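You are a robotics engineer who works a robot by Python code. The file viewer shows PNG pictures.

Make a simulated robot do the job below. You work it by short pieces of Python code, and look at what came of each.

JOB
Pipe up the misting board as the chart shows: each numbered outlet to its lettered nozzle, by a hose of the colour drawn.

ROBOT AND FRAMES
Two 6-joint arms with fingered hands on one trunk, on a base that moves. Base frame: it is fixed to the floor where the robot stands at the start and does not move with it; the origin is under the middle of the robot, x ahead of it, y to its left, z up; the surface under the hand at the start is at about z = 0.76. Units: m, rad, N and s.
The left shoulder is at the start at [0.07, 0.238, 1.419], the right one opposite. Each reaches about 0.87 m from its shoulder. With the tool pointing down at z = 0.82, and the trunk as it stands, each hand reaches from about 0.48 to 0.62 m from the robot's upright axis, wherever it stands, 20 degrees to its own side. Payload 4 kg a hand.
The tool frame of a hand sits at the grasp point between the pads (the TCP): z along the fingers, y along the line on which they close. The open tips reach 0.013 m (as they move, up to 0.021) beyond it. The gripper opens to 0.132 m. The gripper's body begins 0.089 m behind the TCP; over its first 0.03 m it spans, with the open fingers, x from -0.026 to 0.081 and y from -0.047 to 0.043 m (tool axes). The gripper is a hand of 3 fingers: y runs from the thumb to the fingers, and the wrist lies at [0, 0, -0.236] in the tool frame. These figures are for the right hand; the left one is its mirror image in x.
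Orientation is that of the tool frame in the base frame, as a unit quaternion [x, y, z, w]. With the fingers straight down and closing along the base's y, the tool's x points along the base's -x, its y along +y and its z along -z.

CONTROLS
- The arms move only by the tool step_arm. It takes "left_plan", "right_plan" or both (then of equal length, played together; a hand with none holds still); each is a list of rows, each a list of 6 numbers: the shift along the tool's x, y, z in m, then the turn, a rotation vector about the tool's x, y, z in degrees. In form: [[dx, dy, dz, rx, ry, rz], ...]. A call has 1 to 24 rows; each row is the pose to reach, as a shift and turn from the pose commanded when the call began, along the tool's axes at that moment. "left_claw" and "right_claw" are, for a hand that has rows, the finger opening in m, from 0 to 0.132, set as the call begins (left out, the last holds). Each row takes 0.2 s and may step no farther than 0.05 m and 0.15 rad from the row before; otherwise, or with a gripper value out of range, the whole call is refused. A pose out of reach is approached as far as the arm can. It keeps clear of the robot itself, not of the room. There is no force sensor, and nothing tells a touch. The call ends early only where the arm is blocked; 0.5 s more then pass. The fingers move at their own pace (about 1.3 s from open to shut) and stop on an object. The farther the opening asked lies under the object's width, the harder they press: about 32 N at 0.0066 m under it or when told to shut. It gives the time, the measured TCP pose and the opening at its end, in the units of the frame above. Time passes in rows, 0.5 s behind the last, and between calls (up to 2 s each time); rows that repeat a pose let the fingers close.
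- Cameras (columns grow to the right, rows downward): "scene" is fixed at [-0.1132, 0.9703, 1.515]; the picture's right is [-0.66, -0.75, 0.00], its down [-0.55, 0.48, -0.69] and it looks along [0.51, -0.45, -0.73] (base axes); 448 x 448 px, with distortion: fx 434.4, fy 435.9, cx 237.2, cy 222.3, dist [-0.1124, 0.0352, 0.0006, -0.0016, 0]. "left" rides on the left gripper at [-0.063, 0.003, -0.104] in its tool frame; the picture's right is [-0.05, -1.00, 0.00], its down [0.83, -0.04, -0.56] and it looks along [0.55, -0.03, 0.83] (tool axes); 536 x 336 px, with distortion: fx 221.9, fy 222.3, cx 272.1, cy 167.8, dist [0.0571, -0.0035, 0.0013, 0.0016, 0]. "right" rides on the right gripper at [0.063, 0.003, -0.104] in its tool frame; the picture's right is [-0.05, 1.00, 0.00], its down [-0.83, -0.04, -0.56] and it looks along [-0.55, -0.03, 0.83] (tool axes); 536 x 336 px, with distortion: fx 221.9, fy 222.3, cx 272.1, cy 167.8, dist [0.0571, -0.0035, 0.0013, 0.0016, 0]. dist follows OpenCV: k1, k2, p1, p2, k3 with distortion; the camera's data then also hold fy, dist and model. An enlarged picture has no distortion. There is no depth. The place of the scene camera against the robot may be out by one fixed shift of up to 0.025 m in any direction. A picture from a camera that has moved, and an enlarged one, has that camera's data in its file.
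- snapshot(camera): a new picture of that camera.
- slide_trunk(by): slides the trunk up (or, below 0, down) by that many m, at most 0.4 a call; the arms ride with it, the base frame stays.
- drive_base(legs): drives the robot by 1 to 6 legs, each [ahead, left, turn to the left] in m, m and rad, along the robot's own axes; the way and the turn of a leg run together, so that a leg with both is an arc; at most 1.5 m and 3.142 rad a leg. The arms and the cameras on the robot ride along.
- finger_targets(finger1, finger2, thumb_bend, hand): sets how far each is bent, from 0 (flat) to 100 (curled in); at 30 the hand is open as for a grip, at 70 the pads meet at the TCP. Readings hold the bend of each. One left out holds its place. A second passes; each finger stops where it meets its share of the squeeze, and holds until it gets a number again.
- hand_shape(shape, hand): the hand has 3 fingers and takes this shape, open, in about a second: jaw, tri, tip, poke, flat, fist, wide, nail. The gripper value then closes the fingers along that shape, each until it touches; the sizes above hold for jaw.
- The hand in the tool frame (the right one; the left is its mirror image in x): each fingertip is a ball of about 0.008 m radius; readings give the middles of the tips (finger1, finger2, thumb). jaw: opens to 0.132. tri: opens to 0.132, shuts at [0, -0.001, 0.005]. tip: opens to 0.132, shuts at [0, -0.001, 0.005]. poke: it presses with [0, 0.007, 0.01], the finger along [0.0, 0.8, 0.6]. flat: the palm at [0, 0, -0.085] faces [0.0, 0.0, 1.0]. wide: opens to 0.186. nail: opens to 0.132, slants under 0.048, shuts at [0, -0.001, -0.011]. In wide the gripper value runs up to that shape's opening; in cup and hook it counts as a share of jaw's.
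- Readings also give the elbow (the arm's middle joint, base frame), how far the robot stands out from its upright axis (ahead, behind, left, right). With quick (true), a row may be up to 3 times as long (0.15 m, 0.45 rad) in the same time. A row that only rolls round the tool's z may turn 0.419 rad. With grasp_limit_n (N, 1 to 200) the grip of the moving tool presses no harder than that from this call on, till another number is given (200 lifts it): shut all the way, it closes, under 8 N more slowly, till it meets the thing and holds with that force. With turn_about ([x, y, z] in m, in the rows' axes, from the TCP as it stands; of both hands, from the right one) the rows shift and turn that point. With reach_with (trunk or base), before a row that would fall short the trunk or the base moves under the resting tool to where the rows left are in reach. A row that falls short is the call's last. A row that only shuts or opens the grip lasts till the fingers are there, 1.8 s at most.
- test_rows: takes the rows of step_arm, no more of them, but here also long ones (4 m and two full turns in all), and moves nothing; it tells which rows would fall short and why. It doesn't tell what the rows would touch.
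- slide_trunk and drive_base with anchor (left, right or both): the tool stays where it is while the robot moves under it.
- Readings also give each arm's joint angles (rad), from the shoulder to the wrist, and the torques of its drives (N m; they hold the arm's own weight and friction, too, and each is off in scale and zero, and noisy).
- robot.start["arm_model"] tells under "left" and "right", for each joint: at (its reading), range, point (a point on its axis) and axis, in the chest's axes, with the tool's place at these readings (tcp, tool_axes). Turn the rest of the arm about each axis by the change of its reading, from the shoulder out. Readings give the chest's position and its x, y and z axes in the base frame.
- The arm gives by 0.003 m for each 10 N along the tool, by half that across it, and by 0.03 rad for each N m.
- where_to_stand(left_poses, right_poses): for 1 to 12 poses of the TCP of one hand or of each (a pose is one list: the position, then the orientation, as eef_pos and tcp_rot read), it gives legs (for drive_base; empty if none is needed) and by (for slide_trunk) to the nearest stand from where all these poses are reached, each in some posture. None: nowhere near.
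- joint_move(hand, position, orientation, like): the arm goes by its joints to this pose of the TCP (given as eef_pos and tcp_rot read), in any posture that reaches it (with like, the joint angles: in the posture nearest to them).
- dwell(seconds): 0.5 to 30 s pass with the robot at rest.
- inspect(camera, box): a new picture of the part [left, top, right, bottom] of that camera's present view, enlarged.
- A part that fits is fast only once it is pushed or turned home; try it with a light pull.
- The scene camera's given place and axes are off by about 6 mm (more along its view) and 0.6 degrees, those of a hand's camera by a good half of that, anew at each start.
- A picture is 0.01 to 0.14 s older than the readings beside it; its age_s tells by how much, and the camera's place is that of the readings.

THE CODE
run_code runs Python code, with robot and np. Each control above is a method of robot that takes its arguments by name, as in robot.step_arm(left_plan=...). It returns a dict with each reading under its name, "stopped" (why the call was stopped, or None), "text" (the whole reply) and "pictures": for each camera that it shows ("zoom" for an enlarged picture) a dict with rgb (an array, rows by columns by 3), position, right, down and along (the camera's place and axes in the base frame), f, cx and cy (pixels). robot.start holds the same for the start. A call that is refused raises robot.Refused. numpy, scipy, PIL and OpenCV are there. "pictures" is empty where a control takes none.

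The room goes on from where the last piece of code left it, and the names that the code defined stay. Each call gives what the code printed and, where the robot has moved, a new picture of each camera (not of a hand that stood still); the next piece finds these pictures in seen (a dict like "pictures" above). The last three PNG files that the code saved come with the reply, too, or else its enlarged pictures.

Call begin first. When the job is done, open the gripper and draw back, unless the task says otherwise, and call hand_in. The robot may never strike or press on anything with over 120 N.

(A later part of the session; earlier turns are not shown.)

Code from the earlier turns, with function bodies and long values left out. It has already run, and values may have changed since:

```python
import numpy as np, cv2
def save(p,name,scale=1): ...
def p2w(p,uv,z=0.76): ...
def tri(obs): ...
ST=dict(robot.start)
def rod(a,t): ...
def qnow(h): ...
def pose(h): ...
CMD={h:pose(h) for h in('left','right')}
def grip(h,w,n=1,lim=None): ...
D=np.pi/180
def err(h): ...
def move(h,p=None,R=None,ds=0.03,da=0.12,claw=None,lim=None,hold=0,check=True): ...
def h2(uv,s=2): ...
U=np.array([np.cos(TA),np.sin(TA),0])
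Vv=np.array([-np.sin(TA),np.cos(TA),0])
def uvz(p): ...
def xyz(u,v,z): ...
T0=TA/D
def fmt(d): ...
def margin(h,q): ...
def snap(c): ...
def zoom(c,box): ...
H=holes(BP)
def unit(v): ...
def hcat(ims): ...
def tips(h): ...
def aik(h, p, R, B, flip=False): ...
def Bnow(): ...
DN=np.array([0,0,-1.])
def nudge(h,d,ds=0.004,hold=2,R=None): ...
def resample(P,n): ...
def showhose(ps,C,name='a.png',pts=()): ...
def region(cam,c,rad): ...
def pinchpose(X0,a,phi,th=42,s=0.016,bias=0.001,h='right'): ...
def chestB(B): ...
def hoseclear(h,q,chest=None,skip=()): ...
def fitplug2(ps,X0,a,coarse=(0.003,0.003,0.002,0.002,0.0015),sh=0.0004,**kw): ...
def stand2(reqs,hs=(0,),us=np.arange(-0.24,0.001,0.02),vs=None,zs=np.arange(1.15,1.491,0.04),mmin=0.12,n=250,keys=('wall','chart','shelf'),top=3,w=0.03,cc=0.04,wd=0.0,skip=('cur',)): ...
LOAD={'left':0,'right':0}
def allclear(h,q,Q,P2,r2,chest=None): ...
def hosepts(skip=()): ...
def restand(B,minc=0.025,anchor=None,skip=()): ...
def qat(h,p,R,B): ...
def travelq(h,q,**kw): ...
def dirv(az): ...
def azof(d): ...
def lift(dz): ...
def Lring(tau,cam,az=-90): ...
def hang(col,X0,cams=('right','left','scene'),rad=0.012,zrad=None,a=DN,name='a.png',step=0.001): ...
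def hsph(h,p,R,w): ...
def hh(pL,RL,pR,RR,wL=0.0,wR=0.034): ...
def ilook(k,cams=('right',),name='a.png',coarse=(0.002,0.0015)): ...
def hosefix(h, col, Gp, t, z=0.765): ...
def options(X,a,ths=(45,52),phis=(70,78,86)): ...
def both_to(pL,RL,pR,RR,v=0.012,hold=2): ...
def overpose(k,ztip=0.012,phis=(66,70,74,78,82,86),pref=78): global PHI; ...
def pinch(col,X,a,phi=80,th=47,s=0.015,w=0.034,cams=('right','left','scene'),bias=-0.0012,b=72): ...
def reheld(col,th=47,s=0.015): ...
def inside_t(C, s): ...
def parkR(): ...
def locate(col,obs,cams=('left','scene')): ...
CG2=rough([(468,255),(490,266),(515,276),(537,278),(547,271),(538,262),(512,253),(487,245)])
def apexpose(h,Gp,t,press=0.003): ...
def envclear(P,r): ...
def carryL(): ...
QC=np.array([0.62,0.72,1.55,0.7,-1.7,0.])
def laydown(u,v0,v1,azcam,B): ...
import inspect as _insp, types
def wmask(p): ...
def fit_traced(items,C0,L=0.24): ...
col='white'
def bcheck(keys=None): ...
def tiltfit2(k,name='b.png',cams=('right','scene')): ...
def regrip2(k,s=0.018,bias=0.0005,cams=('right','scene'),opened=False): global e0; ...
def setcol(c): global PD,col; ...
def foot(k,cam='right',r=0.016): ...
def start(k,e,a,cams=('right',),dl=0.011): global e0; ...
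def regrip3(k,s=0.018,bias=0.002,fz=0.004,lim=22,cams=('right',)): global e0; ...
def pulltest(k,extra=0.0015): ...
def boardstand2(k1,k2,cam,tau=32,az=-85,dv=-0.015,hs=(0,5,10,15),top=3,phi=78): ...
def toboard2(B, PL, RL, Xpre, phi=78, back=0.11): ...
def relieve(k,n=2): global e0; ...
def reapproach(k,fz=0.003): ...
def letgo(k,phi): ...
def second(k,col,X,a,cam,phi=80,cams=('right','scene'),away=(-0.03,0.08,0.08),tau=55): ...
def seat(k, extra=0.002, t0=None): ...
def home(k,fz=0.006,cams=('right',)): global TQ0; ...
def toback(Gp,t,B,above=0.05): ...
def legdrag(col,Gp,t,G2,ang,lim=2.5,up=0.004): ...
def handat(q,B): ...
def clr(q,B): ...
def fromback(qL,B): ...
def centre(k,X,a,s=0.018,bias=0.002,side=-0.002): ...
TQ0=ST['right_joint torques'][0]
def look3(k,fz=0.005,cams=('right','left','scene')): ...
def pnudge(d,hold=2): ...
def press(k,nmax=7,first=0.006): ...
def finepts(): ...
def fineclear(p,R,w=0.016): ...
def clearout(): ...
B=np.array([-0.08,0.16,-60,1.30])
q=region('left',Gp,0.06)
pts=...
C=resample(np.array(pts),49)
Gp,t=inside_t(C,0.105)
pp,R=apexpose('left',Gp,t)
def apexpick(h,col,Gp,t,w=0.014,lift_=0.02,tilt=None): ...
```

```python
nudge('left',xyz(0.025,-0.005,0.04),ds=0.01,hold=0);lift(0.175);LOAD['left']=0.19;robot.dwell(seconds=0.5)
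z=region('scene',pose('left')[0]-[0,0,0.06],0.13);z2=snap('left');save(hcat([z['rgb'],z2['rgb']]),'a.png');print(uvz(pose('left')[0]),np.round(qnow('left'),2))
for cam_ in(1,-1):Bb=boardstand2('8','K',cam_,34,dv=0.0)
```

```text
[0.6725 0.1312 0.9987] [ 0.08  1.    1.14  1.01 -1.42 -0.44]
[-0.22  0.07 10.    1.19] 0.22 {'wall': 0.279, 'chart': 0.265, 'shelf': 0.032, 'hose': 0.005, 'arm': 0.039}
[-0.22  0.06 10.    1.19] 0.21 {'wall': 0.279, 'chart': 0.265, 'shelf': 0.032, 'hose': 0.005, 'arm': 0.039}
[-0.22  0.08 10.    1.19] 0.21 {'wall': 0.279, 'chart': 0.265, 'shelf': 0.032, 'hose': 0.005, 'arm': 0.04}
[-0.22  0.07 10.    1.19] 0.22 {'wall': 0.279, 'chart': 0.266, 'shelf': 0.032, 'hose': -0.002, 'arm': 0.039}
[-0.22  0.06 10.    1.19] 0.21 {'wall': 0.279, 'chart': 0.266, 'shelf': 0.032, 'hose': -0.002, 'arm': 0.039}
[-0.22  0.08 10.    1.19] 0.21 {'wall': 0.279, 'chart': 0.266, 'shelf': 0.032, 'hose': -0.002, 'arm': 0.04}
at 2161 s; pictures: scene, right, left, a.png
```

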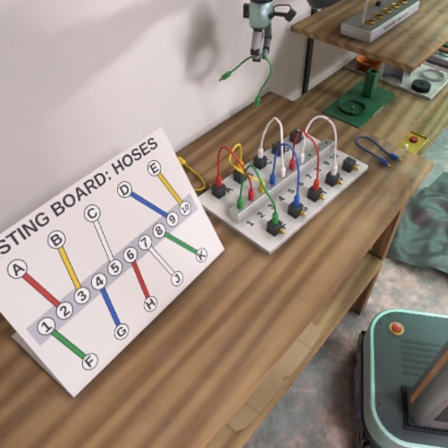

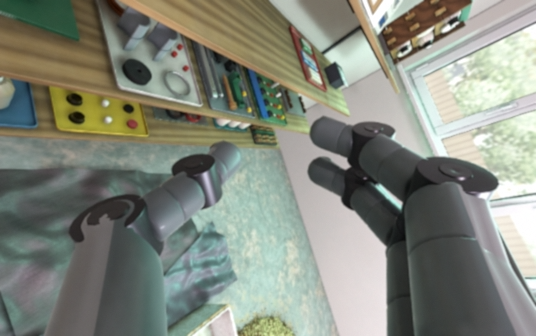

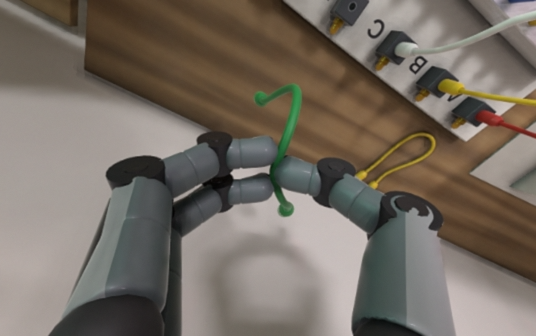

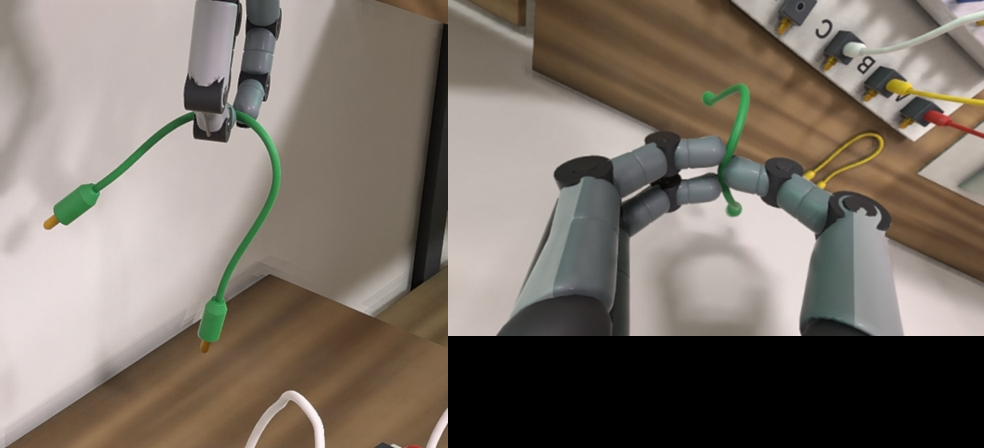

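```python
Bt=np.array([-0.22,0.07,10,1.19])
for kk in('8','K','9','D','10','E'):
    out=[]
    for phi in(50,60,70,78):
        p_,R_=pinchpose(H[kk]+[0,0,0.0],DN,T0+phi,46);P,r=hsph('right',p_,R_,0.03)
        out.append((phi,np.round(uvz(p_-0.236*R_[:,2]),2).tolist()))
    print(kk,out)
```

```text
8 [(50, [0.38, 0.02, 0.99]), (60, [0.4, 0.01, 0.99]), (70, [0.43, -0.0, 0.99]), (78, [0.45, -0.01, 0.99])]
K [(50, [0.28, -0.03, 0.99]), (60, [0.31, -0.04, 0.99]), (70, [0.34, -0.06, 0.99]), (78, [0.36, -0.06, 0.99])]
9 [(50, [0.37, -0.01, 0.99]), (60, [0.4, -0.03, 0.99]), (70, [0.43, -0.04, 0.99]), (78, [0.45, -0.05, 0.99])]
D [(50, [0.47, 0.04, 0.99]), (60, [0.49, 0.02, 0.99]), (70, [0.52, 0.01, 0.99]), (78, [0.54, 0.0, 0.99])]
10 [(50, [0.37, -0.05, 0.99]), (60, [0.4, -0.07, 0.99]), (70, [0.42, -0.08, 0.99]), (78, [0.45, -0.09, 0.99])]
E [(50, [0.46, -0.04, 0.99]), (60, [0.49, -0.06, 0.99]), (70, [0.51, -0.07, 0.99]), (78, [0.54, -0.07, 0.99])]
at 2161 s; pictures: none, as the robot has not moved
```

```python
p=snap('scene');z=zoom('scene',[270,0,448,178]);save(z,'a.png',2)
def rayu(p,uv,ax,val):
    X=p2w(p,uv,0.0);o=np.array(p['position']);d=X-o;tt=(val-o@ax)/(d@ax);return np.round(uvz(o+tt*d),3)
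for nm,uv in(('back-left',(291,28)),('front-left',(412,68))):print(nm,rayu(p,uv,U,0.8),rayu(p,uv,Vv,-0.17),rayu(p,uv,Vv,-0.22))
save(snap('right'),'b.png',2)
```

```text
back-left [ 0.8   -0.2    0.945] [ 0.781 -0.17   0.96 ] [ 0.813 -0.22   0.936]
front-left [ 0.8   -1.621  0.273] [ 0.379 -0.17   0.963] [ 0.394 -0.22   0.939]
at 2161 s; pictures: a.png, b.png
```

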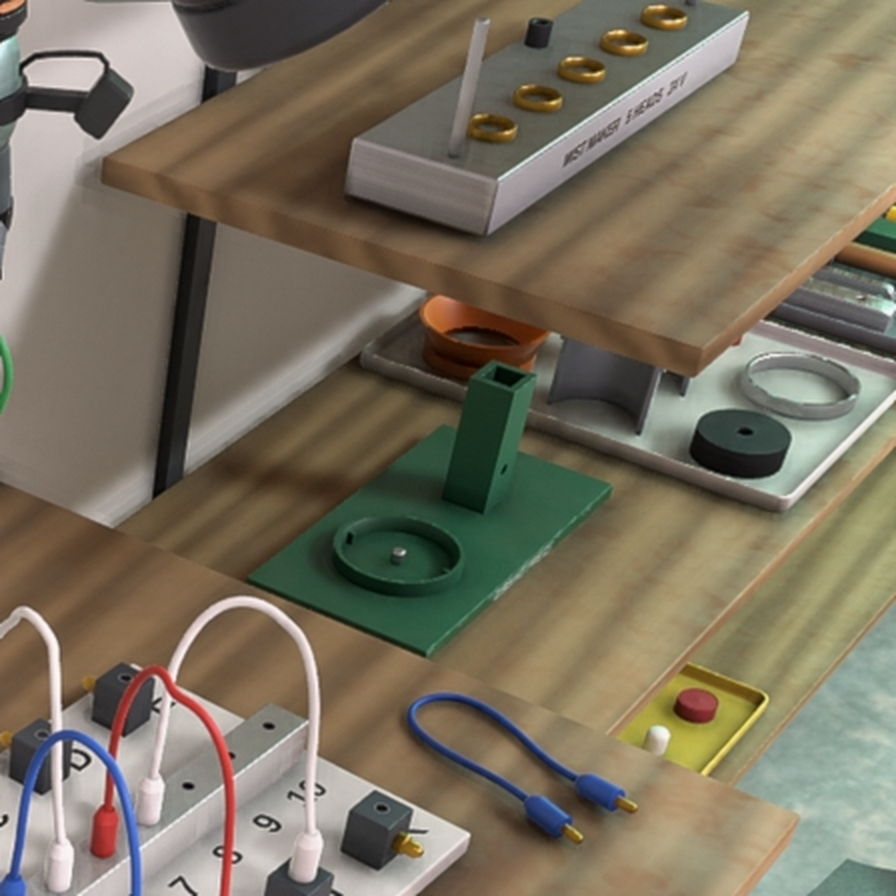

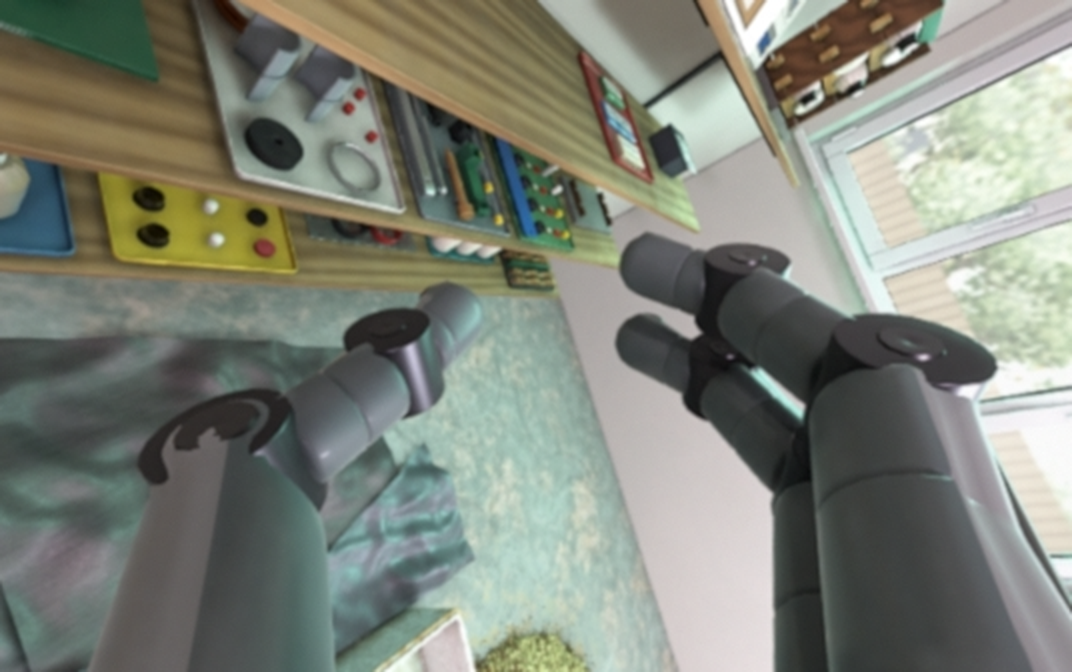

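```python
cam=1
def Ltilt(tau,cam,th,az=-85):return rod(Vv,-th*D)@Lring(tau,cam,az)
def boardstand3(k1,k2,RL,Pl,phi=70,hs=(-10,-5,0,5,10,15),top=3,vs=None,back=0.05):
    rq=[('right',*pinchpose(H[k1],DN,T0+phi,46),False),('right',*pinchpose(H[k2],DN,T0+phi,46),False),('right',*pinchpose(H[k1]-back*dirv(phi)+[0,0,0.05],DN,T0+phi,46),False),('left',Pl,RL,False),('left',Pl+xyz(0,-0.02,0.06),RL,False)]
    o=stand2(rq,hs=hs,us=np.arange(-0.28,-0.01,0.02),vs=np.arange(0.0,0.22,0.015) if vs is None else vs,top=top,mmin=0.08,cc=0.035)
    for x in o:print(phi,np.round(x[0],2),x[1],x[2])
    return o[0][0] if o else None
for phi in(62,70):
    boardstand3('8','K',Ltilt(28,1,28),xyz(0.425,0.135,0.95),phi)
```

```text
62 [-0.28  0.   15.    1.15] 0.13 {'wall': 0.295, 'chart': 0.326, 'shelf': 0.067, 'hose': 0.004, 'arm': 0.095}
62 [-0.28  0.03 10.    1.15] 0.11 {'wall': 0.295, 'chart': 0.326, 'shelf': 0.067, 'hose': 0.004, 'arm': 0.099}
at 2161 s; pictures: none, as the robot has not moved
```

```python
for Bt in([-0.22,0.07,10,1.19],[-0.24,0.04,5,1.19],[-0.24,0.02,0,1.19],[-0.26,0.04,5,1.15],[-0.22,0.04,0,1.25]):
    Bt=np.array(Bt,float);print(Bt)
    for tau_,th_ in((28,28),(20,28),(28,18),(15,20)):
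        q,mm=aik('left',xyz(0.425,0.135,0.95),Ltilt(tau_,1,th_),Bt)[:2];print('  L',tau_,th_,np.round(q[0],2),np.round(mm,2))
    print('  R',{(kk,phi):round(float(aik('right',*pinchpose(H[kk],DN,T0+phi,46),Bt)[1][0]),2) for kk in('8','K') for phi in(55,62,70,78)})
print([(j['range']) for j in robot.start['arm_model']['left']['joints']] if 'joints' in robot.start['arm_model']['left'] else robot.start['arm_model']['left'].keys())
```

```text
[-0.22  0.07 10.    1.19]
  L 28 28 [ 0.69 -0.42  1.43  0.16 -1.64  1.6 ] [-0.45]
  L 20 28 [ 0.7  -0.5   1.43 -0.06 -1.65  1.61] [-0.69]
  L 28 18 [ 0.83 -0.38  1.26  0.21 -1.74  1.72] [-0.23]
  L 15 20 [ 0.82 -0.5   1.27 -0.12 -1.74  1.7 ] [-0.59]
  R {('8', 55): 0.22, ('8', 62): 0.38, ('8', 70): 0.43, ('8', 78): 0.29, ('K', 55): -0.03, ('K', 62): 0.16, ('K', 70): 0.36, ('K', 78): 0.44}
[-0.24  0.04  5.    1.19]
  L 28 28 [ 0.71 -0.21  1.46  0.32 -1.66  1.66] [0.18]
  L 20 28 [ 0.72 -0.3   1.47  0.1  -1.69  1.66] [-0.06]
  L 28 18 [ 0.84 -0.2   1.29  0.35 -1.75  1.75] [0.25]
  L 15 20 [ 0.84 -0.32  1.31  0.01 -1.78  1.73] [-0.03]
  R {('8', 55): 0.03, ('8', 62): 0.19, ('8', 70): -0.12, ('8', 78): -9.0, ('K', 55): -0.4, ('K', 62): -0.19, ('K', 70): 0.01, ('K', 78): 0.18}
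[-0.24  0.02  0.    1.19]
  L 28 28 [ 0.67 -0.04  1.57  0.45 -1.69  1.73] [0.31]
  L 20 28 [ 0.68 -0.12  1.59  0.23 -1.74  1.72] [0.26]
  L 28 18 [ 0.78 -0.03  1.41  0.47 -1.8   1.8 ] [0.2]
  L 15 20 [ 0.79 -0.16  1.45  0.12 -1.85  1.76] [0.15]
  R {('8', 55): -0.1, ('8', 62): -9.0, ('8', 70): -9.0, ('8', 78): -9.0, ('K', 55): -0.74, ('K', 62): -0.53, ('K', 70): -0.32, ('K', 78): -0.12}
[-0.26  0.04  5.    1.15]
  L 28 28 [ 0.84 -0.2   1.37  0.34 -1.68  1.69] [0.3]
  L 20 28 [ 0.85 -0.28  1.38  0.13 -1.71  1.7 ] [0.09]
  L 28 18 [ 0.97 -0.19  1.17  0.37 -1.76  1.77] [0.24]
  L 15 20 [ 0.98 -0.3   1.2   0.05 -1.79  1.76] [0.13]
  R {('8', 55): 0.15, ('8', 62): 0.11, ('8', 70): -9.0, ('8', 78): -9.0, ('K', 55): -0.25, ('K', 62): -0.06, ('K', 70): 0.13, ('K', 78): 0.29}
[-0.22  0.04  0.    1.25]
  L 28 28 [ 0.52 -0.1   1.61  0.39 -1.59  1.68] [0.36]
  L 20 28 [ 0.53 -0.19  1.63  0.16 -1.63  1.67] [0.09]
  L 28 18 [ 0.63 -0.09  1.47  0.41 -1.72  1.76] [0.28]
  L 15 20 [ 0.64 -0.22  1.5   0.05 -1.76  1.73] [0.08]
  R {('8', 55): -0.11, ('8', 62): -9.0, ('8', 70): -9.0, ('8', 78): -9.0, ('K', 55): -0.7, ('K', 62): -0.5, ('K', 70): -0.28, ('K', 78): -0.09}
dict_keys(['at', 'range', 'point', 'axis', 'slides', 'tcp', 'tool_axes'])
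at 2161 s; pictures: none, as the robot has not moved
```

```python
Bb=np.array([-0.22,0.07,10,1.19]);PL=xyz(0.445,0.105,1.02);RL=Ltilt(36,1,5);qL=qat('left',PL,RL,Bb);print(np.round(qL,2),margin('left',qL),np.round(qnow('left'),2))
def fromback(qL,B):
    qc=QC.copy();qc[5]=np.clip((qnow('left')[5]+qL[5])/2,-2.2,2.2)
    nudge('left',xyz(-0.03,0.0,0.06),ds=0.02,hold=0)
    restand([-0.115,0.155,-53,1.48],minc=0.015);travelq('left',qc,ds=0.03,da=0.12)
    restand([-0.19,0.19,-25,1.48],minc=0.015);travelq('left',(qc+qL)/2,ds=0.03,da=0.12)
    restand([-0.215,0.19,-8,1.48],minc=0.015);travelq('left',qL,ds=0.03,da=0.12)
    restand([B[0],max(B[1],0.17),B[2],1.48],minc=0.015)
fromback(qL,Bb)
save(seen['right'] if False else snap('right'),'a.png',2);save(snap('left'),'b.png',2)
```

```text
[ 1.21 -0.31  0.76  0.51 -1.74  1.89] 0.09079260889523255 [ 0.08  1.    1.14  1.01 -1.42 -0.44]
Traceback (most recent call last):
  File "code370", line 9, in <module>
    fromback(qL,Bb)
    ~~~~~~~~^^^^^^^
  File "code370", line 5, in fromback
    restand([-0.115,0.155,-53,1.48],minc=0.015);travelq('left',qc,ds=0.03,da=0.12)
    ~~~~~~~^^^^^^^^^^^^^^^^^^^^^^^^^^^^^^^^^^^^
  File "code89", line 53, in restand
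    if d and min(d.values())<minc: raise RuntimeError(f'restand clearance {fmt({k:v for k,v in d.items() if v<0.06})}')
                                   ^^^^^^^^^^^^^^^^^^^^^^^^^^^^^^^^^^^^^^^^^^^^^^^^^^^^^^^^^^^^^^^^^^^^^^^^^^^^^^^^^^^^
RuntimeError: restand clearance {'leftload': 0.003}
at 2163 s; pictures: scene, left
```

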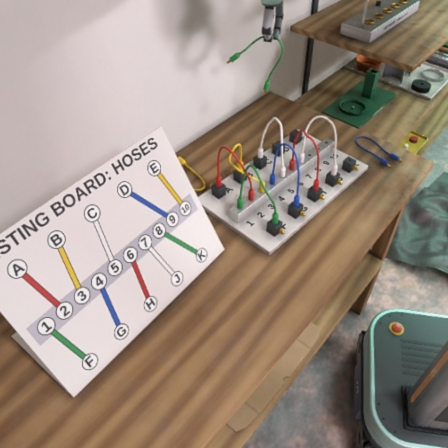

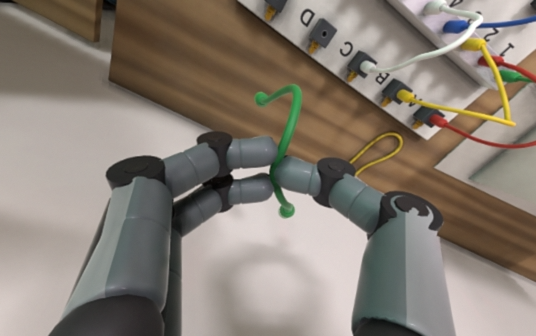

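```python
nudge('left',xyz(0.0,-0.03,0.06),ds=0.02,hold=0)
def fromback(qL,B):
    qc=QC.copy();qc[5]=np.clip((qnow('left')[5]+qL[5])/2,-2.2,2.2)
    restand([-0.115,0.155,-53,1.48],minc=0.015);travelq('left',qc,ds=0.03,da=0.12)
    restand([-0.19,0.19,-25,1.48],minc=0.015);travelq('left',(qc+qL)/2,ds=0.03,da=0.12)
    restand([-0.215,0.19,-8,1.48],minc=0.015);travelq('left',qL,ds=0.03,da=0.12)
    restand([B[0],max(B[1],0.17),B[2],1.48],minc=0.015)
Bb=np.array([-0.22,0.06,10,1.19]);qL=qat('left',PL,RL,Bb)
fromback(qL,Bb)
pr=snap('right');pl=snap('left');save(pr,'a.png',2);save(pl,'b.png',2)
```

```text
trunk [-0.0994, 0.1453, 1.4804] None
base [ -0.1128   0.1578 -53.048 ] None
base [ -0.1922   0.1848 -25.2023] None
base [-0.2099  0.1936 -8.0708] None
base [-0.2265  0.1744 10.2638] None
at 2190 s; pictures: scene, right, left, a.png, b.png
```

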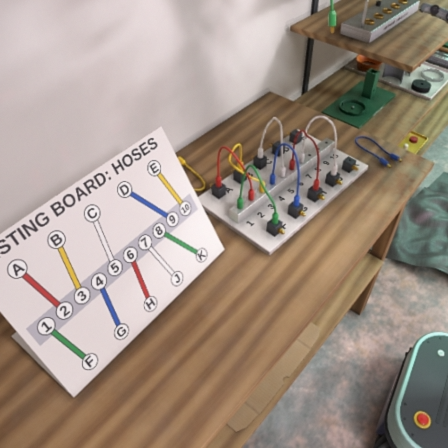

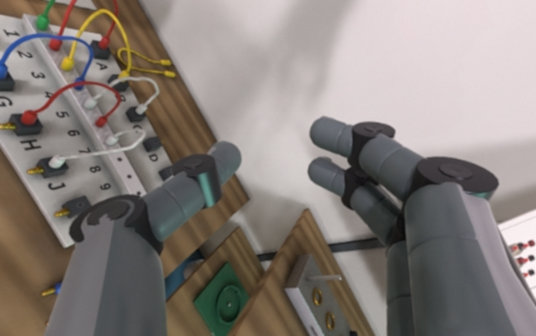

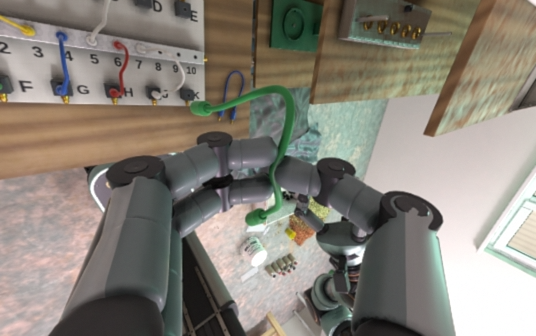

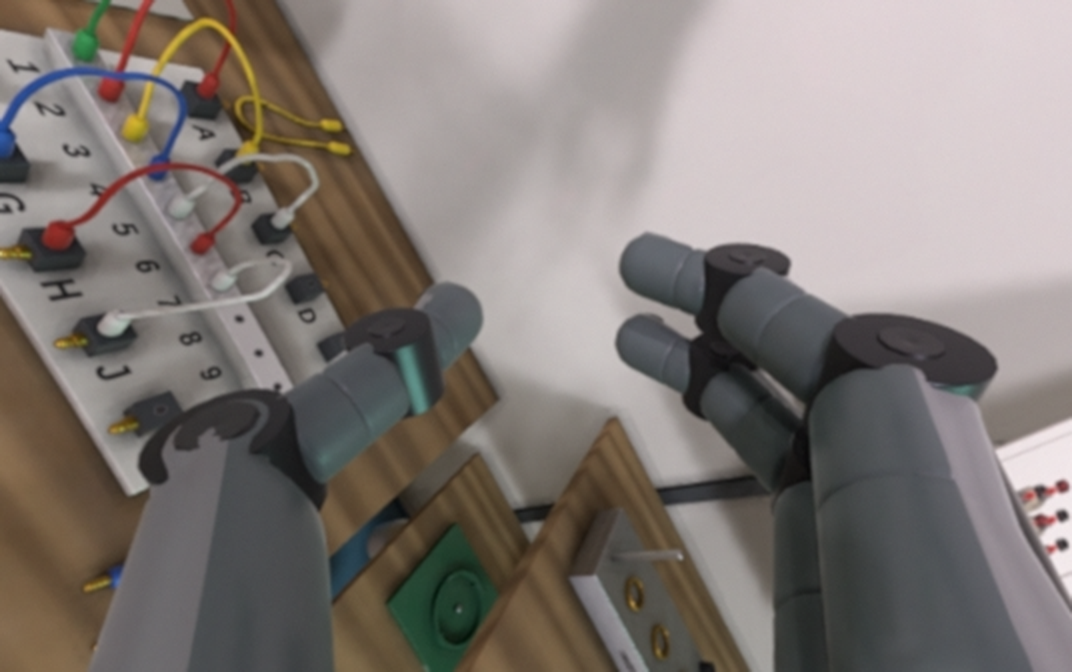

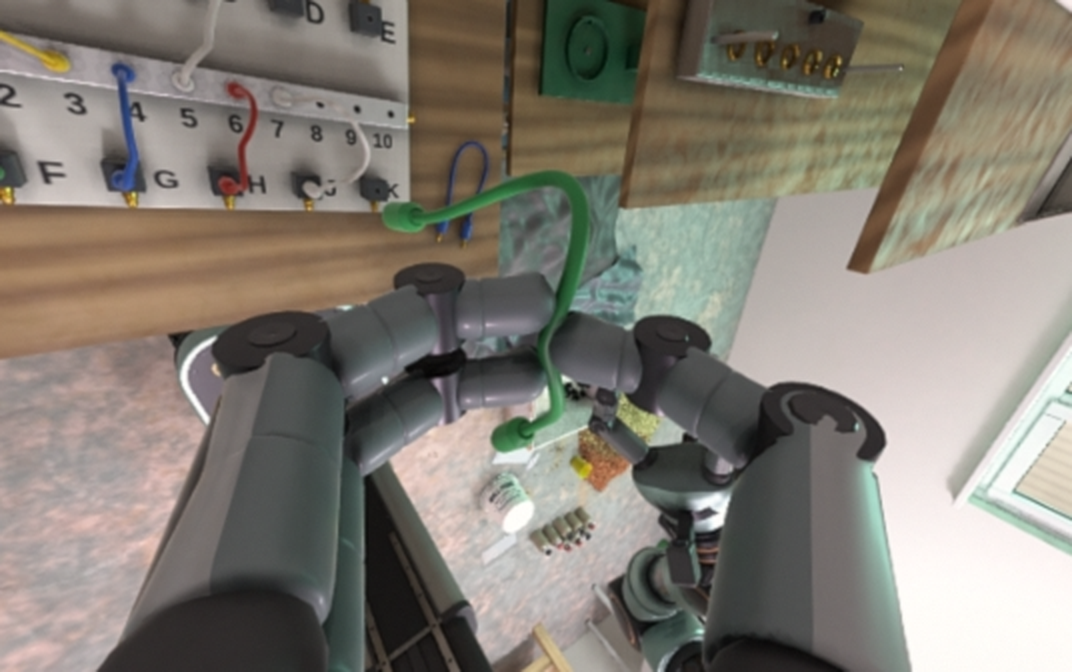

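```python
psn=snap('scene')
for nm,ob in(('front-left',[(pl,h2((626,207))),(psn,(412,66.5))]),('back-left',[(pr,h2((614,417))),(psn,(291,27))]),('box corner',[(pl,h2((678,77))),(pr,h2((569,577)))]),('rod tip',[(pl,h2((775,37))),(pr,h2((680,556)))])):
    X_,r_=tri(ob);print(nm,np.round(uvz(X_),3),np.round(r_,4))
print('upper',rayu(pl,h2((849,267)),Vv,-0.2),rayu(pl,h2((849,267)),U,0.39))
```

```text
front-left [ 0.385 -0.182  0.96 ] [0.0015 0.0015]
back-left [ 0.788 -0.182  0.955] [0.0022 0.0022]
box corner [ 0.543 -0.234  0.96 ] [0.002 0.002]
rod tip [ 0.579 -0.247  1.07 ] [0.0007 0.0007]
upper [ 0.381 -0.2    1.238] [ 0.39  -0.161  1.251]
at 2190 s; pictures: none, as the robot has not moved
```

```python
src=_insp.getsource(envclear).replace("shelf=boxd(Q,np.array([0.42,-1.2,0.76]),np.array([0.82,-0.17,1.9]))-r)",
 "shelf=np.minimum.reduce([boxd(Q,np.array(lo),np.array(hi)) for lo,hi in(([0.38,-1.2,0.932],[0.82,-0.178,0.964]),([0.53,-1.2,0.96],[0.82,-0.225,1.08]),([0.38,-1.2,1.23],[0.82,-0.175,1.9]),([0.38,-1.2,0.0],[0.82,-0.178,0.8]))])-r)")
exec(src)
def toboard3(B,PL,RL,Xpre,phi=74,back=0.09):
    B=np.array(B,float);restand(np.r_[B[:3],1.48],minc=0.01);B[:3]=Bnow()[:3]
    pR,RR=pinchpose(Xpre,DN,T0+phi,45);qR=qat('right',pR-back*dirv(phi),RR,B);qR=np.array(qR)
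    # unfold the right arm at a trunk height where it passes between the shelves
    print('R at',{z_:fmt({k_:v for k_,v in allclear('right',qR,hosepts(()),np.full((1,3),9.),np.zeros(1),chestB(np.r_[B[:3],z_])).items() if v<0.08}) for z_ in(1.48,1.4,1.33,1.26,B[3])})
    return B,qR
Bb,qR=toboard3(Bb,PL,RL,xyz(0.47,0.12,0.875))
```

```text
base [-0.2165  0.0563  9.8628] None
R at {1.48: {'shelf': -0.02}, 1.4: {'shelf': -0.02}, 1.33: {'shelf': -0.014}, 1.26: {'shelf': 0.04}, np.float64(1.19): {'board': 0.077, 'shelf': 0.037}}
at 2192 s; pictures: scene, right, left
```

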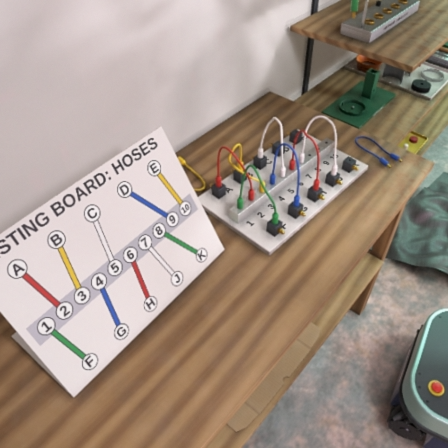

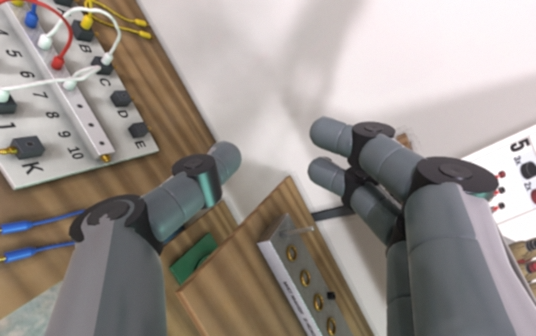

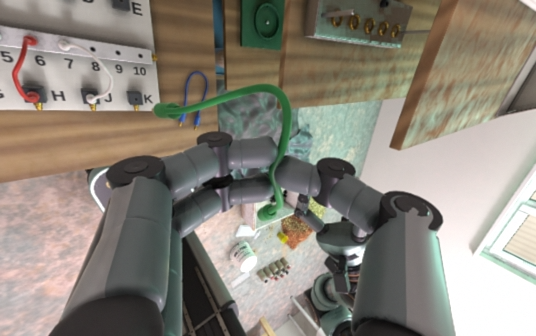

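```python
print(np.round(uvz(pose('right')[0]),3))
restand(np.r_[Bb[:3],1.26],minc=0.015)
travelq('right',qR,ds=0.045,da=0.14)
restand(Bb,minc=0.0);move('left',PL,RL,hold=4)
print(uvz(pose('left')[0]),uvz(pose('right')[0]))
z=region('scene',PL-[0,0,0.08],0.13);save(z,'a.png')
```

```text
[ 0.334 -0.069  1.222]
trunk [-0.2198, 0.0266, 1.2613] None
trunk [-0.2198, 0.027, 1.1893] None
[0.4461 0.1041 1.02  ] [0.4477 0.0337 0.8937]
at 2205 s; pictures: scene, right, left, a.png
```

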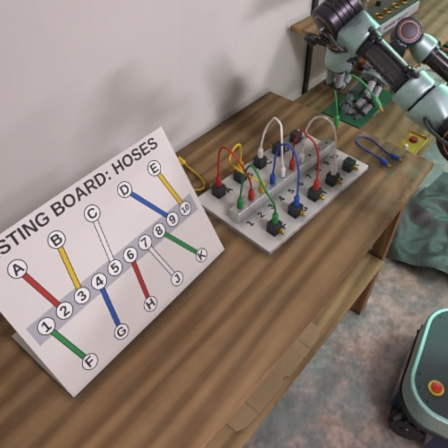

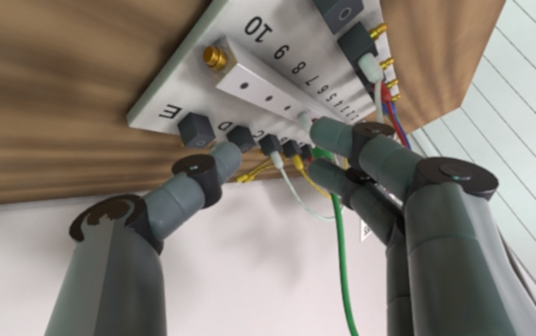

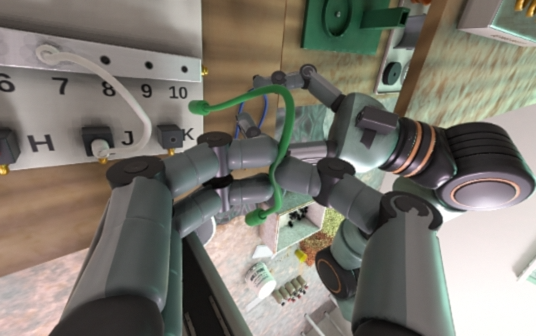

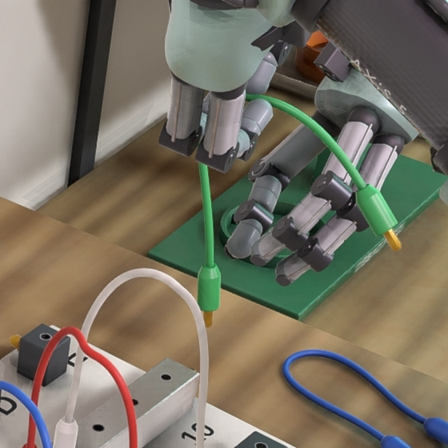

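```python
def locate2(col,obs,a0,cams):
    c,r=tri([(seen[cm],uv) for cm,uv in obs]);return hang(col,c+0.012*a0,cams=cams,rad=0.007,a=a0,name='b.png')
X2_,a2_=locate2('green',[('left',(256,217)),('scene',(377,102))],unit(xyz(-0.65,0.1,-0.75)),('left','scene'));options(X2_,a2_)
X,a=locate('green',[('left',(198,108)),('scene',(337,120))]);options(X,a)
X,a=hang('green',X,cams=('left','scene'),rad=0.004,a=a,name='a.png')
```

```text
plug [0.3552 0.0818 0.967 ] [-0.705 -0.056 -0.707] 0.8 ([(17, 19), (44, 57)], [[0.3, -0.1]])
rel L [-0.091 -0.022 -0.053]
45 {70: (0.028, -0.13), 78: (0.028, -0.12), 86: (0.029, -0.13)}
52 {70: (0.035, -0.05), 78: (0.036, -0.05), 86: (0.036, -0.06)}
plug [0.4466 0.1005 0.8848] [-0.177  0.026 -0.984] 0.78 ([(34, 37), (41, 57)], [[0.2, -0.1]])
rel L [ 0.001 -0.004 -0.135]
45 {70: (0.017, 0.35), 78: (0.019, 0.32), 86: (0.022, 0.3)}
52 {70: (0.024, 0.44), 78: (0.027, 0.39), 86: (0.029, 0.35)}
plug [0.4466 0.1003 0.8848] [-0.175  0.02  -0.984] 1.34 ([(33, 33), (41, 57)], [[0.2, 0.1]])
at 2205 s; pictures: b.png, a.png
```

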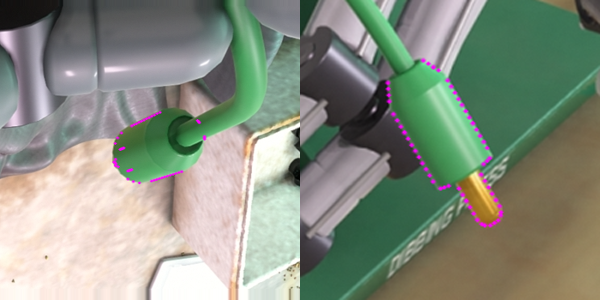

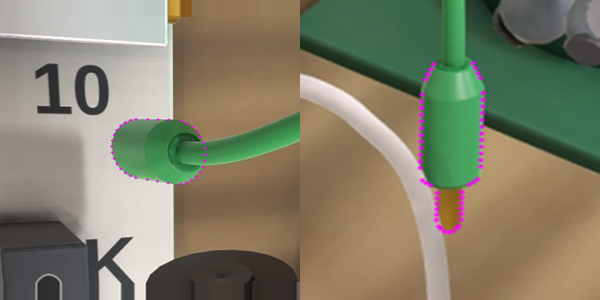

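```python
k='8'
def rclear(p,R):
    q=qat('right',p,R,Bnow());return fmt({k_:v for k_,v in allclear('right',q,hosepts(()),np.full((1,3),9.),np.zeros(1)).items() if v<0.05}),round(margin('right',q),2)
pp,R=pinchpose(X,a,T0+76,47,0.015,0.0005);print(rclear(pp,R),rclear(pp-0.065*dirv(76),R))
X,a=pinch(col,X,a,phi=76,b=67,bias=0.0005)
X,a=reheld(col)
pR,RR=overpose(k,pref=74);print(rclear(pR-[0,0,0.028],RR))
for u_,v_ in((0.455,0.135),(0.46,0.145),(0.445,0.14)):
    PLn=xyz(u_,v_,0.962);print(u_,v_,round(hh(PLn,CMD['left'][1],pR,RR,wR=0.02),3),round(hoseclear('left',qat('left',PLn-[0,0,0.022],CMD['left'][1],Bnow())),3))
```

```text
({'hose': 0.02}, 0.36) ({'shelf': 0.03}, 0.28)
plug [0.4463 0.1    0.883 ] [-0.182  0.034 -0.983] 1.37 ([(54, 57), (33, 33), (41, 56)], [[-0.8, 0.5], [-0.2, -0.7]])
plug [0.4446 0.0996 0.8839] [-0.17   0.053 -0.984] 1.85 ([(57, 57)], [])
fwd/along/side [-0.4 -1.  -1.4] by first fit [ 0.6 -0.5  0.4]
plug [0.4456 0.0991 0.8825] [-0.175  0.03  -0.984] 1.74 ([(48, 48)], [])
held [ 1.4 -0.8 -2.5] angle 47 [ 10.8  24.6 -15.7]
plug [0.4457 0.0992 0.8824] [-0.176  0.028 -0.984] 1.75 ([(48, 48)], [])
held [ 1.6 -0.7 -2.5] angle 47 [ 10.8  24.6 -15.7]
phi 74 margin 0.37
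({'table': 0.049, 'board': 0.006, 'hose': 0.01}, 0.28)
0.455 0.135 0.001 -0.004
0.46 0.145 0.006 -0.005
0.445 0.14 0.006 -0.001
at 2209 s; pictures: scene, right, b.png
```

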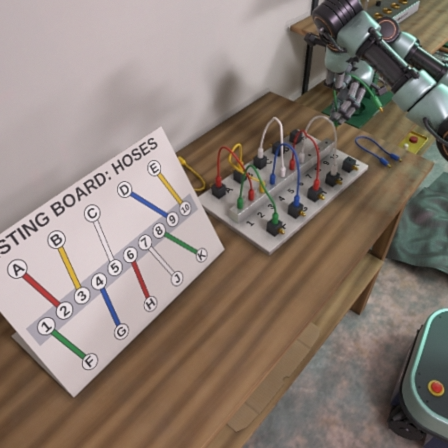

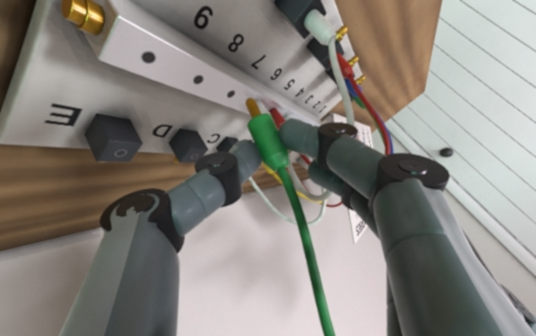

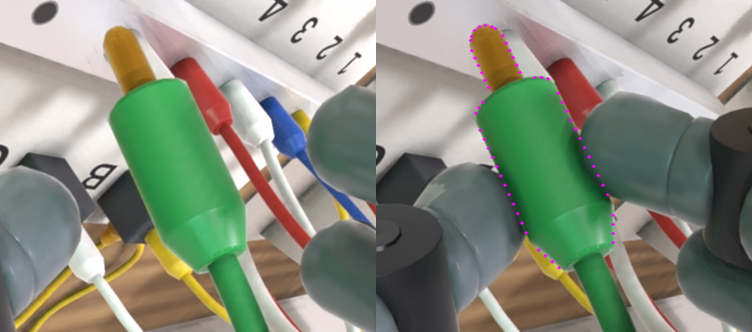

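```python
PLn=xyz(0.457,0.146,0.971);print(hh(PLn,CMD['left'][1],pR,RR,wR=0.02))
Pm=(CMD['left'][0]+PLn)/2;Pm[2]=PLn[2]+0.005;Pm=Pm-0.015*Vv;dm=Pm-PLn
both_to(Pm,CMD['left'][1],pR+dm,RR,hold=0);both_to(PLn,CMD['left'][1],pR,RR)
X,a=reheld(col);e,a=ilook(k,('right',))
```

```text
0.013876797907461684
pair 0.014 pair 0.014 plug [0.4813 0.1599 0.8336] [ 0.021  0.02  -1.   ] 1.54 ([(42, 43)], [])
held [ 3.   0.4 -0.9] angle 46 [  8.6  24.6 -15. ]
tip-hole mm [ 3.53  0.8  13.19] axis [ 0.022  0.021 -1.   ] [(40, 41)] [[0.66, 1.7, 1.0]]
at 2214 s; pictures: scene, right, left, a.png
```

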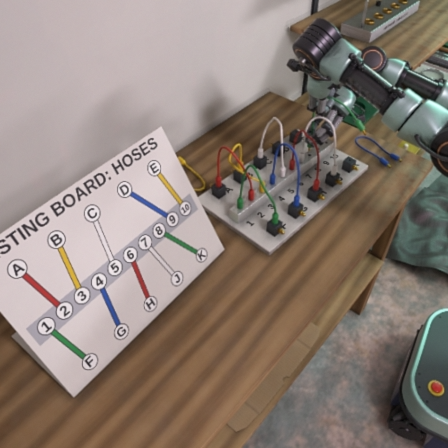

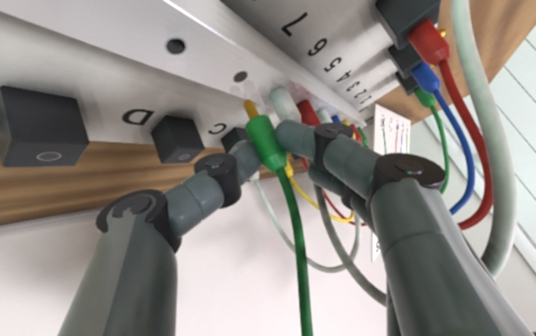

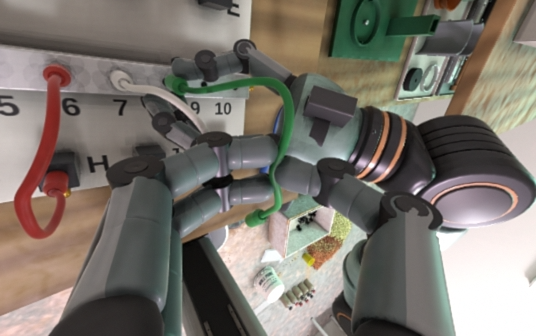

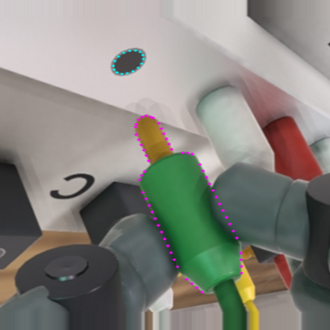

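```python
def sidetilt(k,fz):
    zz=region('right',H[k]+[0,0,0.018],0.034);X,a,inl=fitplug2([zz],H[k]+[0,0,fz],DN,parts='bcr',coarse=(0.003,0.002,0.0015));f=dirv(PHI);sd=np.cross(DN,f)
    n=np.cross(X-zz['position'],a);a2=unit(np.cross(n,f));a2=a2*np.sign(a2@DN);return float(a2@sd)
def upright(k,fz,n=3):
    sd=np.cross(DN,dirv(PHI))
    for i in range(n):
        tl=sidetilt(k,fz);print('tilt',round(tl,3),end=' ')
        if abs(tl-0.01)<0.035:break
        nudge('right',sd*np.clip((tl-0.01)*0.035,-0.003,0.003),ds=0.002,hold=3)
    print()
def home(k,fz=0.006,cams=('right',)):
    global TQ0
    X,a=regrip3(k,fz=fz,lim=28,cams=cams);TQ0=ST['right_joint torques'][0]
    if np.linalg.norm(a[:2])>0.25 or np.linalg.norm((X-H[k])[:2])>0.003:return 1
    upright(k,X[2]-H[k][2])
    return press(k,nmax=7,first=0.008)
ok=start(k,e,a,dl=0.011);print(ok,np.round(uvz(CMD['left'][0]),3),hh(*CMD['left'],*CMD['right'],wR=0.032))
if ok:fz=home(k,0.0055);print(fz)
```

```text
tip-hole mm [-0.23 -0.85  4.32] axis [ 0.005 -0.006 -1.   ] [(40, 42)] [[0.63, 1.1, 1.0]]
face 10.1 off 0.2 axis [0.04 0.02] [(23, 24)] 9 slip 0.6 err [ 1.6 -0.2  1.5] tq [16.9 -0.5  1.2  3.1]
face 6.7 off 0.1 axis [0.04 0.01] [(22, 22)] 9 slip -1.4 err [-0.3 -0.3  3. ] tq [15.6  1.   1.2  2.5]
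True [0.457 0.146 0.949] 0.013872609032383984
face [-1.8 -0.3  5.4] [ 0.   -0.02 -1.  ] [(38, 38)] 1.8
offs [ 2.   0.2 -2.8]
face [-0.1 -1.1  5.1] [ 0.01 -0.01 -1.  ] [(38, 38)] 1.2
offs [ 2.7  2.1 -0.1]
face [0.1 1.  6.6] [ 0.01  0.   -1.  ] [(37, 38)] 1.1
offs [ 3.3 -2.7  1. ]
face [-0.3  0.7  5.1] [ 0.01 -0.   -1.  ] [(38, 38)] 0.7
offs [ 0.9  0.1 -0. ]
tips [ 12.1  -3.3 -10.1] e0 [-0.2 -1.5  0.3]
tilt 0.055 tilt 0.079 tilt 0.042 
8: face 5.2 off 0.0 axis [ 0.01 -0.01] [(23, 24)] 9 slip -1.9 err [-0.2 -0.5  5. ] tq [15.3  2.3  0.9  3.1]
11: face 4.7 off 0.1 axis [ 0.01 -0.01] [(21, 21)] 9 slip -4.4 err [-1.1 -0.1  6.2] tq [13.6  2.3  1.   1.8]
14: face 3.9 off 0.2 axis [ 0.01 -0.01] [(24, 24)] 9 slip -5.5 err [-0.7  0.4  7.7] tq [12.2  2.6  1.1  0.5]
17: face -0.2 off 0.1 axis [ 0.01 -0.  ] [(24, 24)] 9 slip -4.5 err [-0.6  0.2  7.2] tq [13.8  1.7  0.9  0.8]
-0.0001799478085960926
at 2250 s; pictures: scene, right, left, b.png, a.png
```

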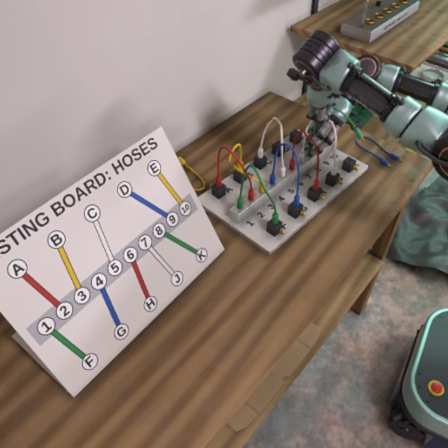

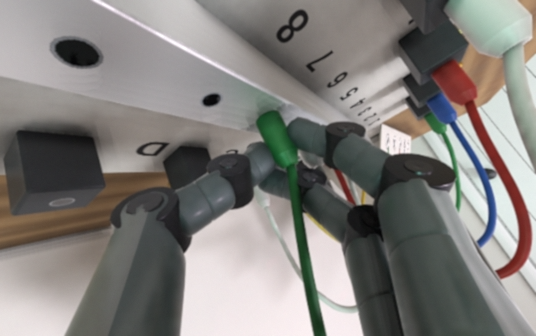

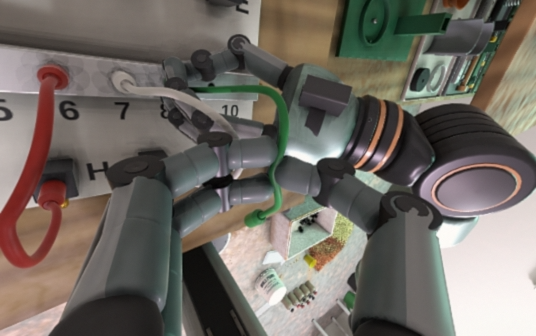

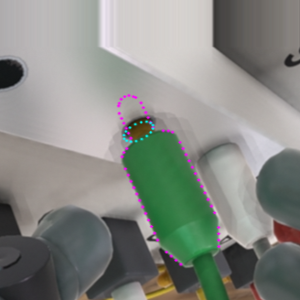

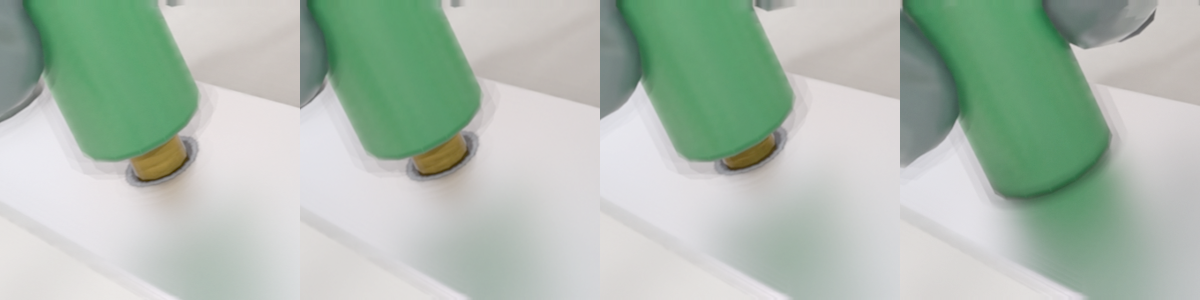

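```python
fs=seat(k,extra=0.002)
if len(fs)==3 and fs[2]<0.0012:letgo(k,PHI)
PLc,RLc=CMD['left']
X,a=hang('green',PLc+xyz(-0.091,-0.022,-0.053),cams=('left','scene'),rad=0.008,a=a2_,name='c.png')
for dth in(0,15,25):
    RLn=rod(Vv,-dth*D)@RLc;q,mm=aik('left',PLc+xyz(0,0.0,0),RLn,Bnow())[:2];print('L',dth,np.round(mm,2),np.round(q[0],2))
    an=rod(Vv,-dth*0.8*D)@a;Xn=PLc+rod(Vv,-dth*0.7*D)@(X-PLc);print(np.round(uvz(Xn),3),np.round(uvz(an),2))
    for th_ in(47,55):print(th_,{phi:(round(hh(PLc,RLn,*pinchpose(Xn,an,T0+phi,th_,0.015),wR=0.03),3),round(float(aik('right',*pinchpose(Xn,an,T0+phi,th_,0.015),Bnow())[1][0]),2)) for phi in(55,66,78,90)})
```

```text
pressed face -0.2 off 0.1 axis [ 0.01 -0.  ] [(24, 24)] 9 slip -4.6 err [-0.5  0.2  9.1] tq [11.7  1.2  1.1  0. ]
pull 20.7 face -0.3 off 0.1 axis [ 0.01 -0.01] [(24, 25)] 9 slip -2.3 err [-1.3 -0.3 -0.1] tq [23.2 -1.6  1.2  7.9]
again face -0.2 off 0.0 axis [ 0.01 -0.01] [(25, 25)] 9 slip -3.7 err [-0.1 -0.7  8. ] tq [16.5  1.2  0.9  2.5]
free face -0.1 off 0.2 axis [-0.01  0.01] [(38, 38)] 9 slip 21.3 err [-0.4 -0.8  0.8] tq [18.2  1.6  1.3  4. ]
plug [0.3659 0.1244 0.8961] [-0.72  -0.051 -0.692] 1.39 ([(19, 20), (49, 57)], [[0.0, 0.0]])
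L 0 [0.21] [ 1.14 -0.22  0.69  0.54 -1.66  1.74]
[0.366 0.124 0.896] [-0.72 -0.05 -0.69]
47 {55: (0.027, 0.05), 66: (0.028, 0.07), 78: (0.029, 0.09), 90: (0.029, -9.0)}
55 {55: (0.036, 0.12), 66: (0.037, 0.13), 78: (0.037, 0.13), 90: (0.038, 0.02)}
L 15 [0.23] [ 0.89 -0.24  1.11  0.48 -1.62  1.65]
[0.377 0.124 0.88 ] [-0.56 -0.05 -0.83]
47 {55: (0.025, 0.12), 66: (0.027, 0.12), 78: (0.028, 0.13), 90: (0.028, 0.09)}
55 {55: (0.034, 0.21), 66: (0.036, 0.21), 78: (0.036, 0.19), 90: (0.037, 0.17)}
L 25 [0.08] [ 0.77 -0.26  1.28  0.46 -1.54  1.56]
[0.386 0.124 0.871] [-0.44 -0.05 -0.9 ]
47 {55: (0.023, 0.18), 66: (0.025, 0.18), 78: (0.027, 0.17), 90: (0.028, 0.16)}
55 {55: (0.032, 0.29), 66: (0.034, 0.28), 78: (0.036, 0.25), 90: (0.037, 0.21)}
at 2262 s; pictures: scene, right, b.png, a.png, c.png
```

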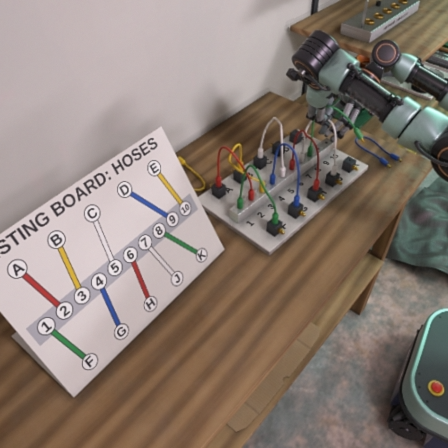

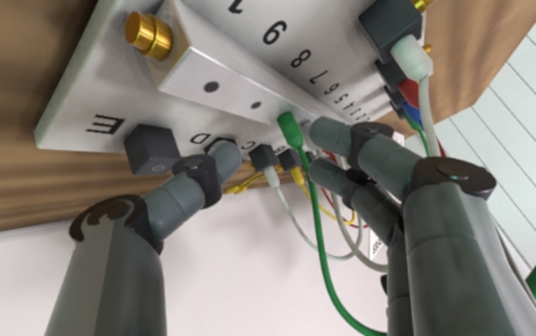

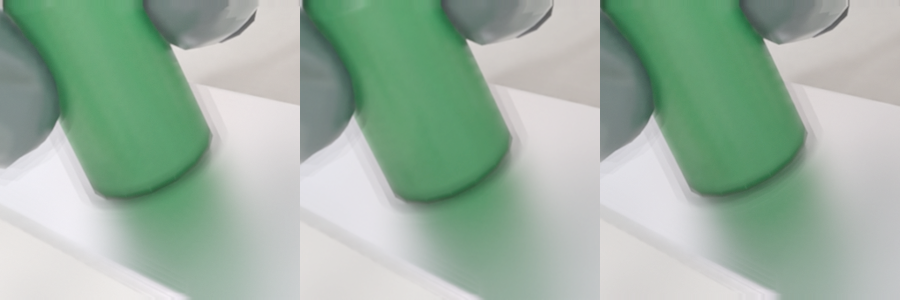

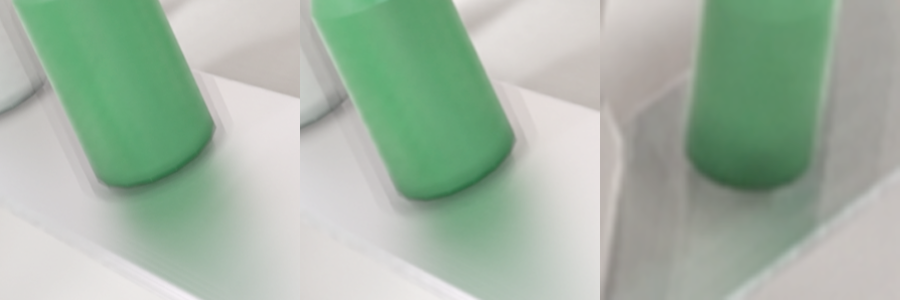

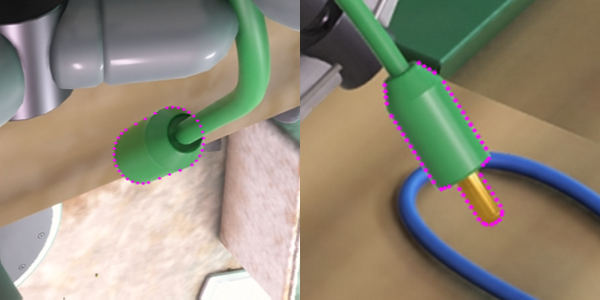

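```python
P,R=CMD['right'];Pn=P-0.035*dirv(PHI)+xyz(-0.04,0,0.02);print(rclear(Pn,R));move('right',Pn,R,ds=0.015)
RLn=rod(Vv,-20*D)@RLc;PLn=xyz(0.442,0.146,0.942);print(aik('left',PLn,RLn,Bnow())[1],hh(PLn,RLn,*CMD['right'],wR=0.034))
move('left',PLn,RLn,ds=0.006,da=0.05,hold=4)
an=rod(Vv,-16*D)@a;Xn=PLn+rod(Vv,-14*D)@(X-PLc)
X,a=hang('green',Xn,cams=('left','scene','right'),rad=0.01,a=an,name='a.png');options(X,a,ths=(47,52),phis=(60,70,80))
```

```text
({'board': 0.046, 'shelf': 0.039}, 0.41)
[0.0817] 0.06151474141401669
plug [0.3638 0.1273 0.8674] [-0.579 -0.033 -0.815] 1.1 ([(29, 33), (57, 57), (39, 42)], [[1.4, -0.9], [0.8, -0.3]])
rel L [-0.078 -0.018 -0.075]
47 {60: (0.022, 0.13), 70: (0.023, 0.13), 80: (0.024, 0.13)}
52 {60: (0.027, 0.18), 70: (0.028, 0.18), 80: (0.029, 0.17)}
at 2266 s; pictures: scene, right, left, a.png
```

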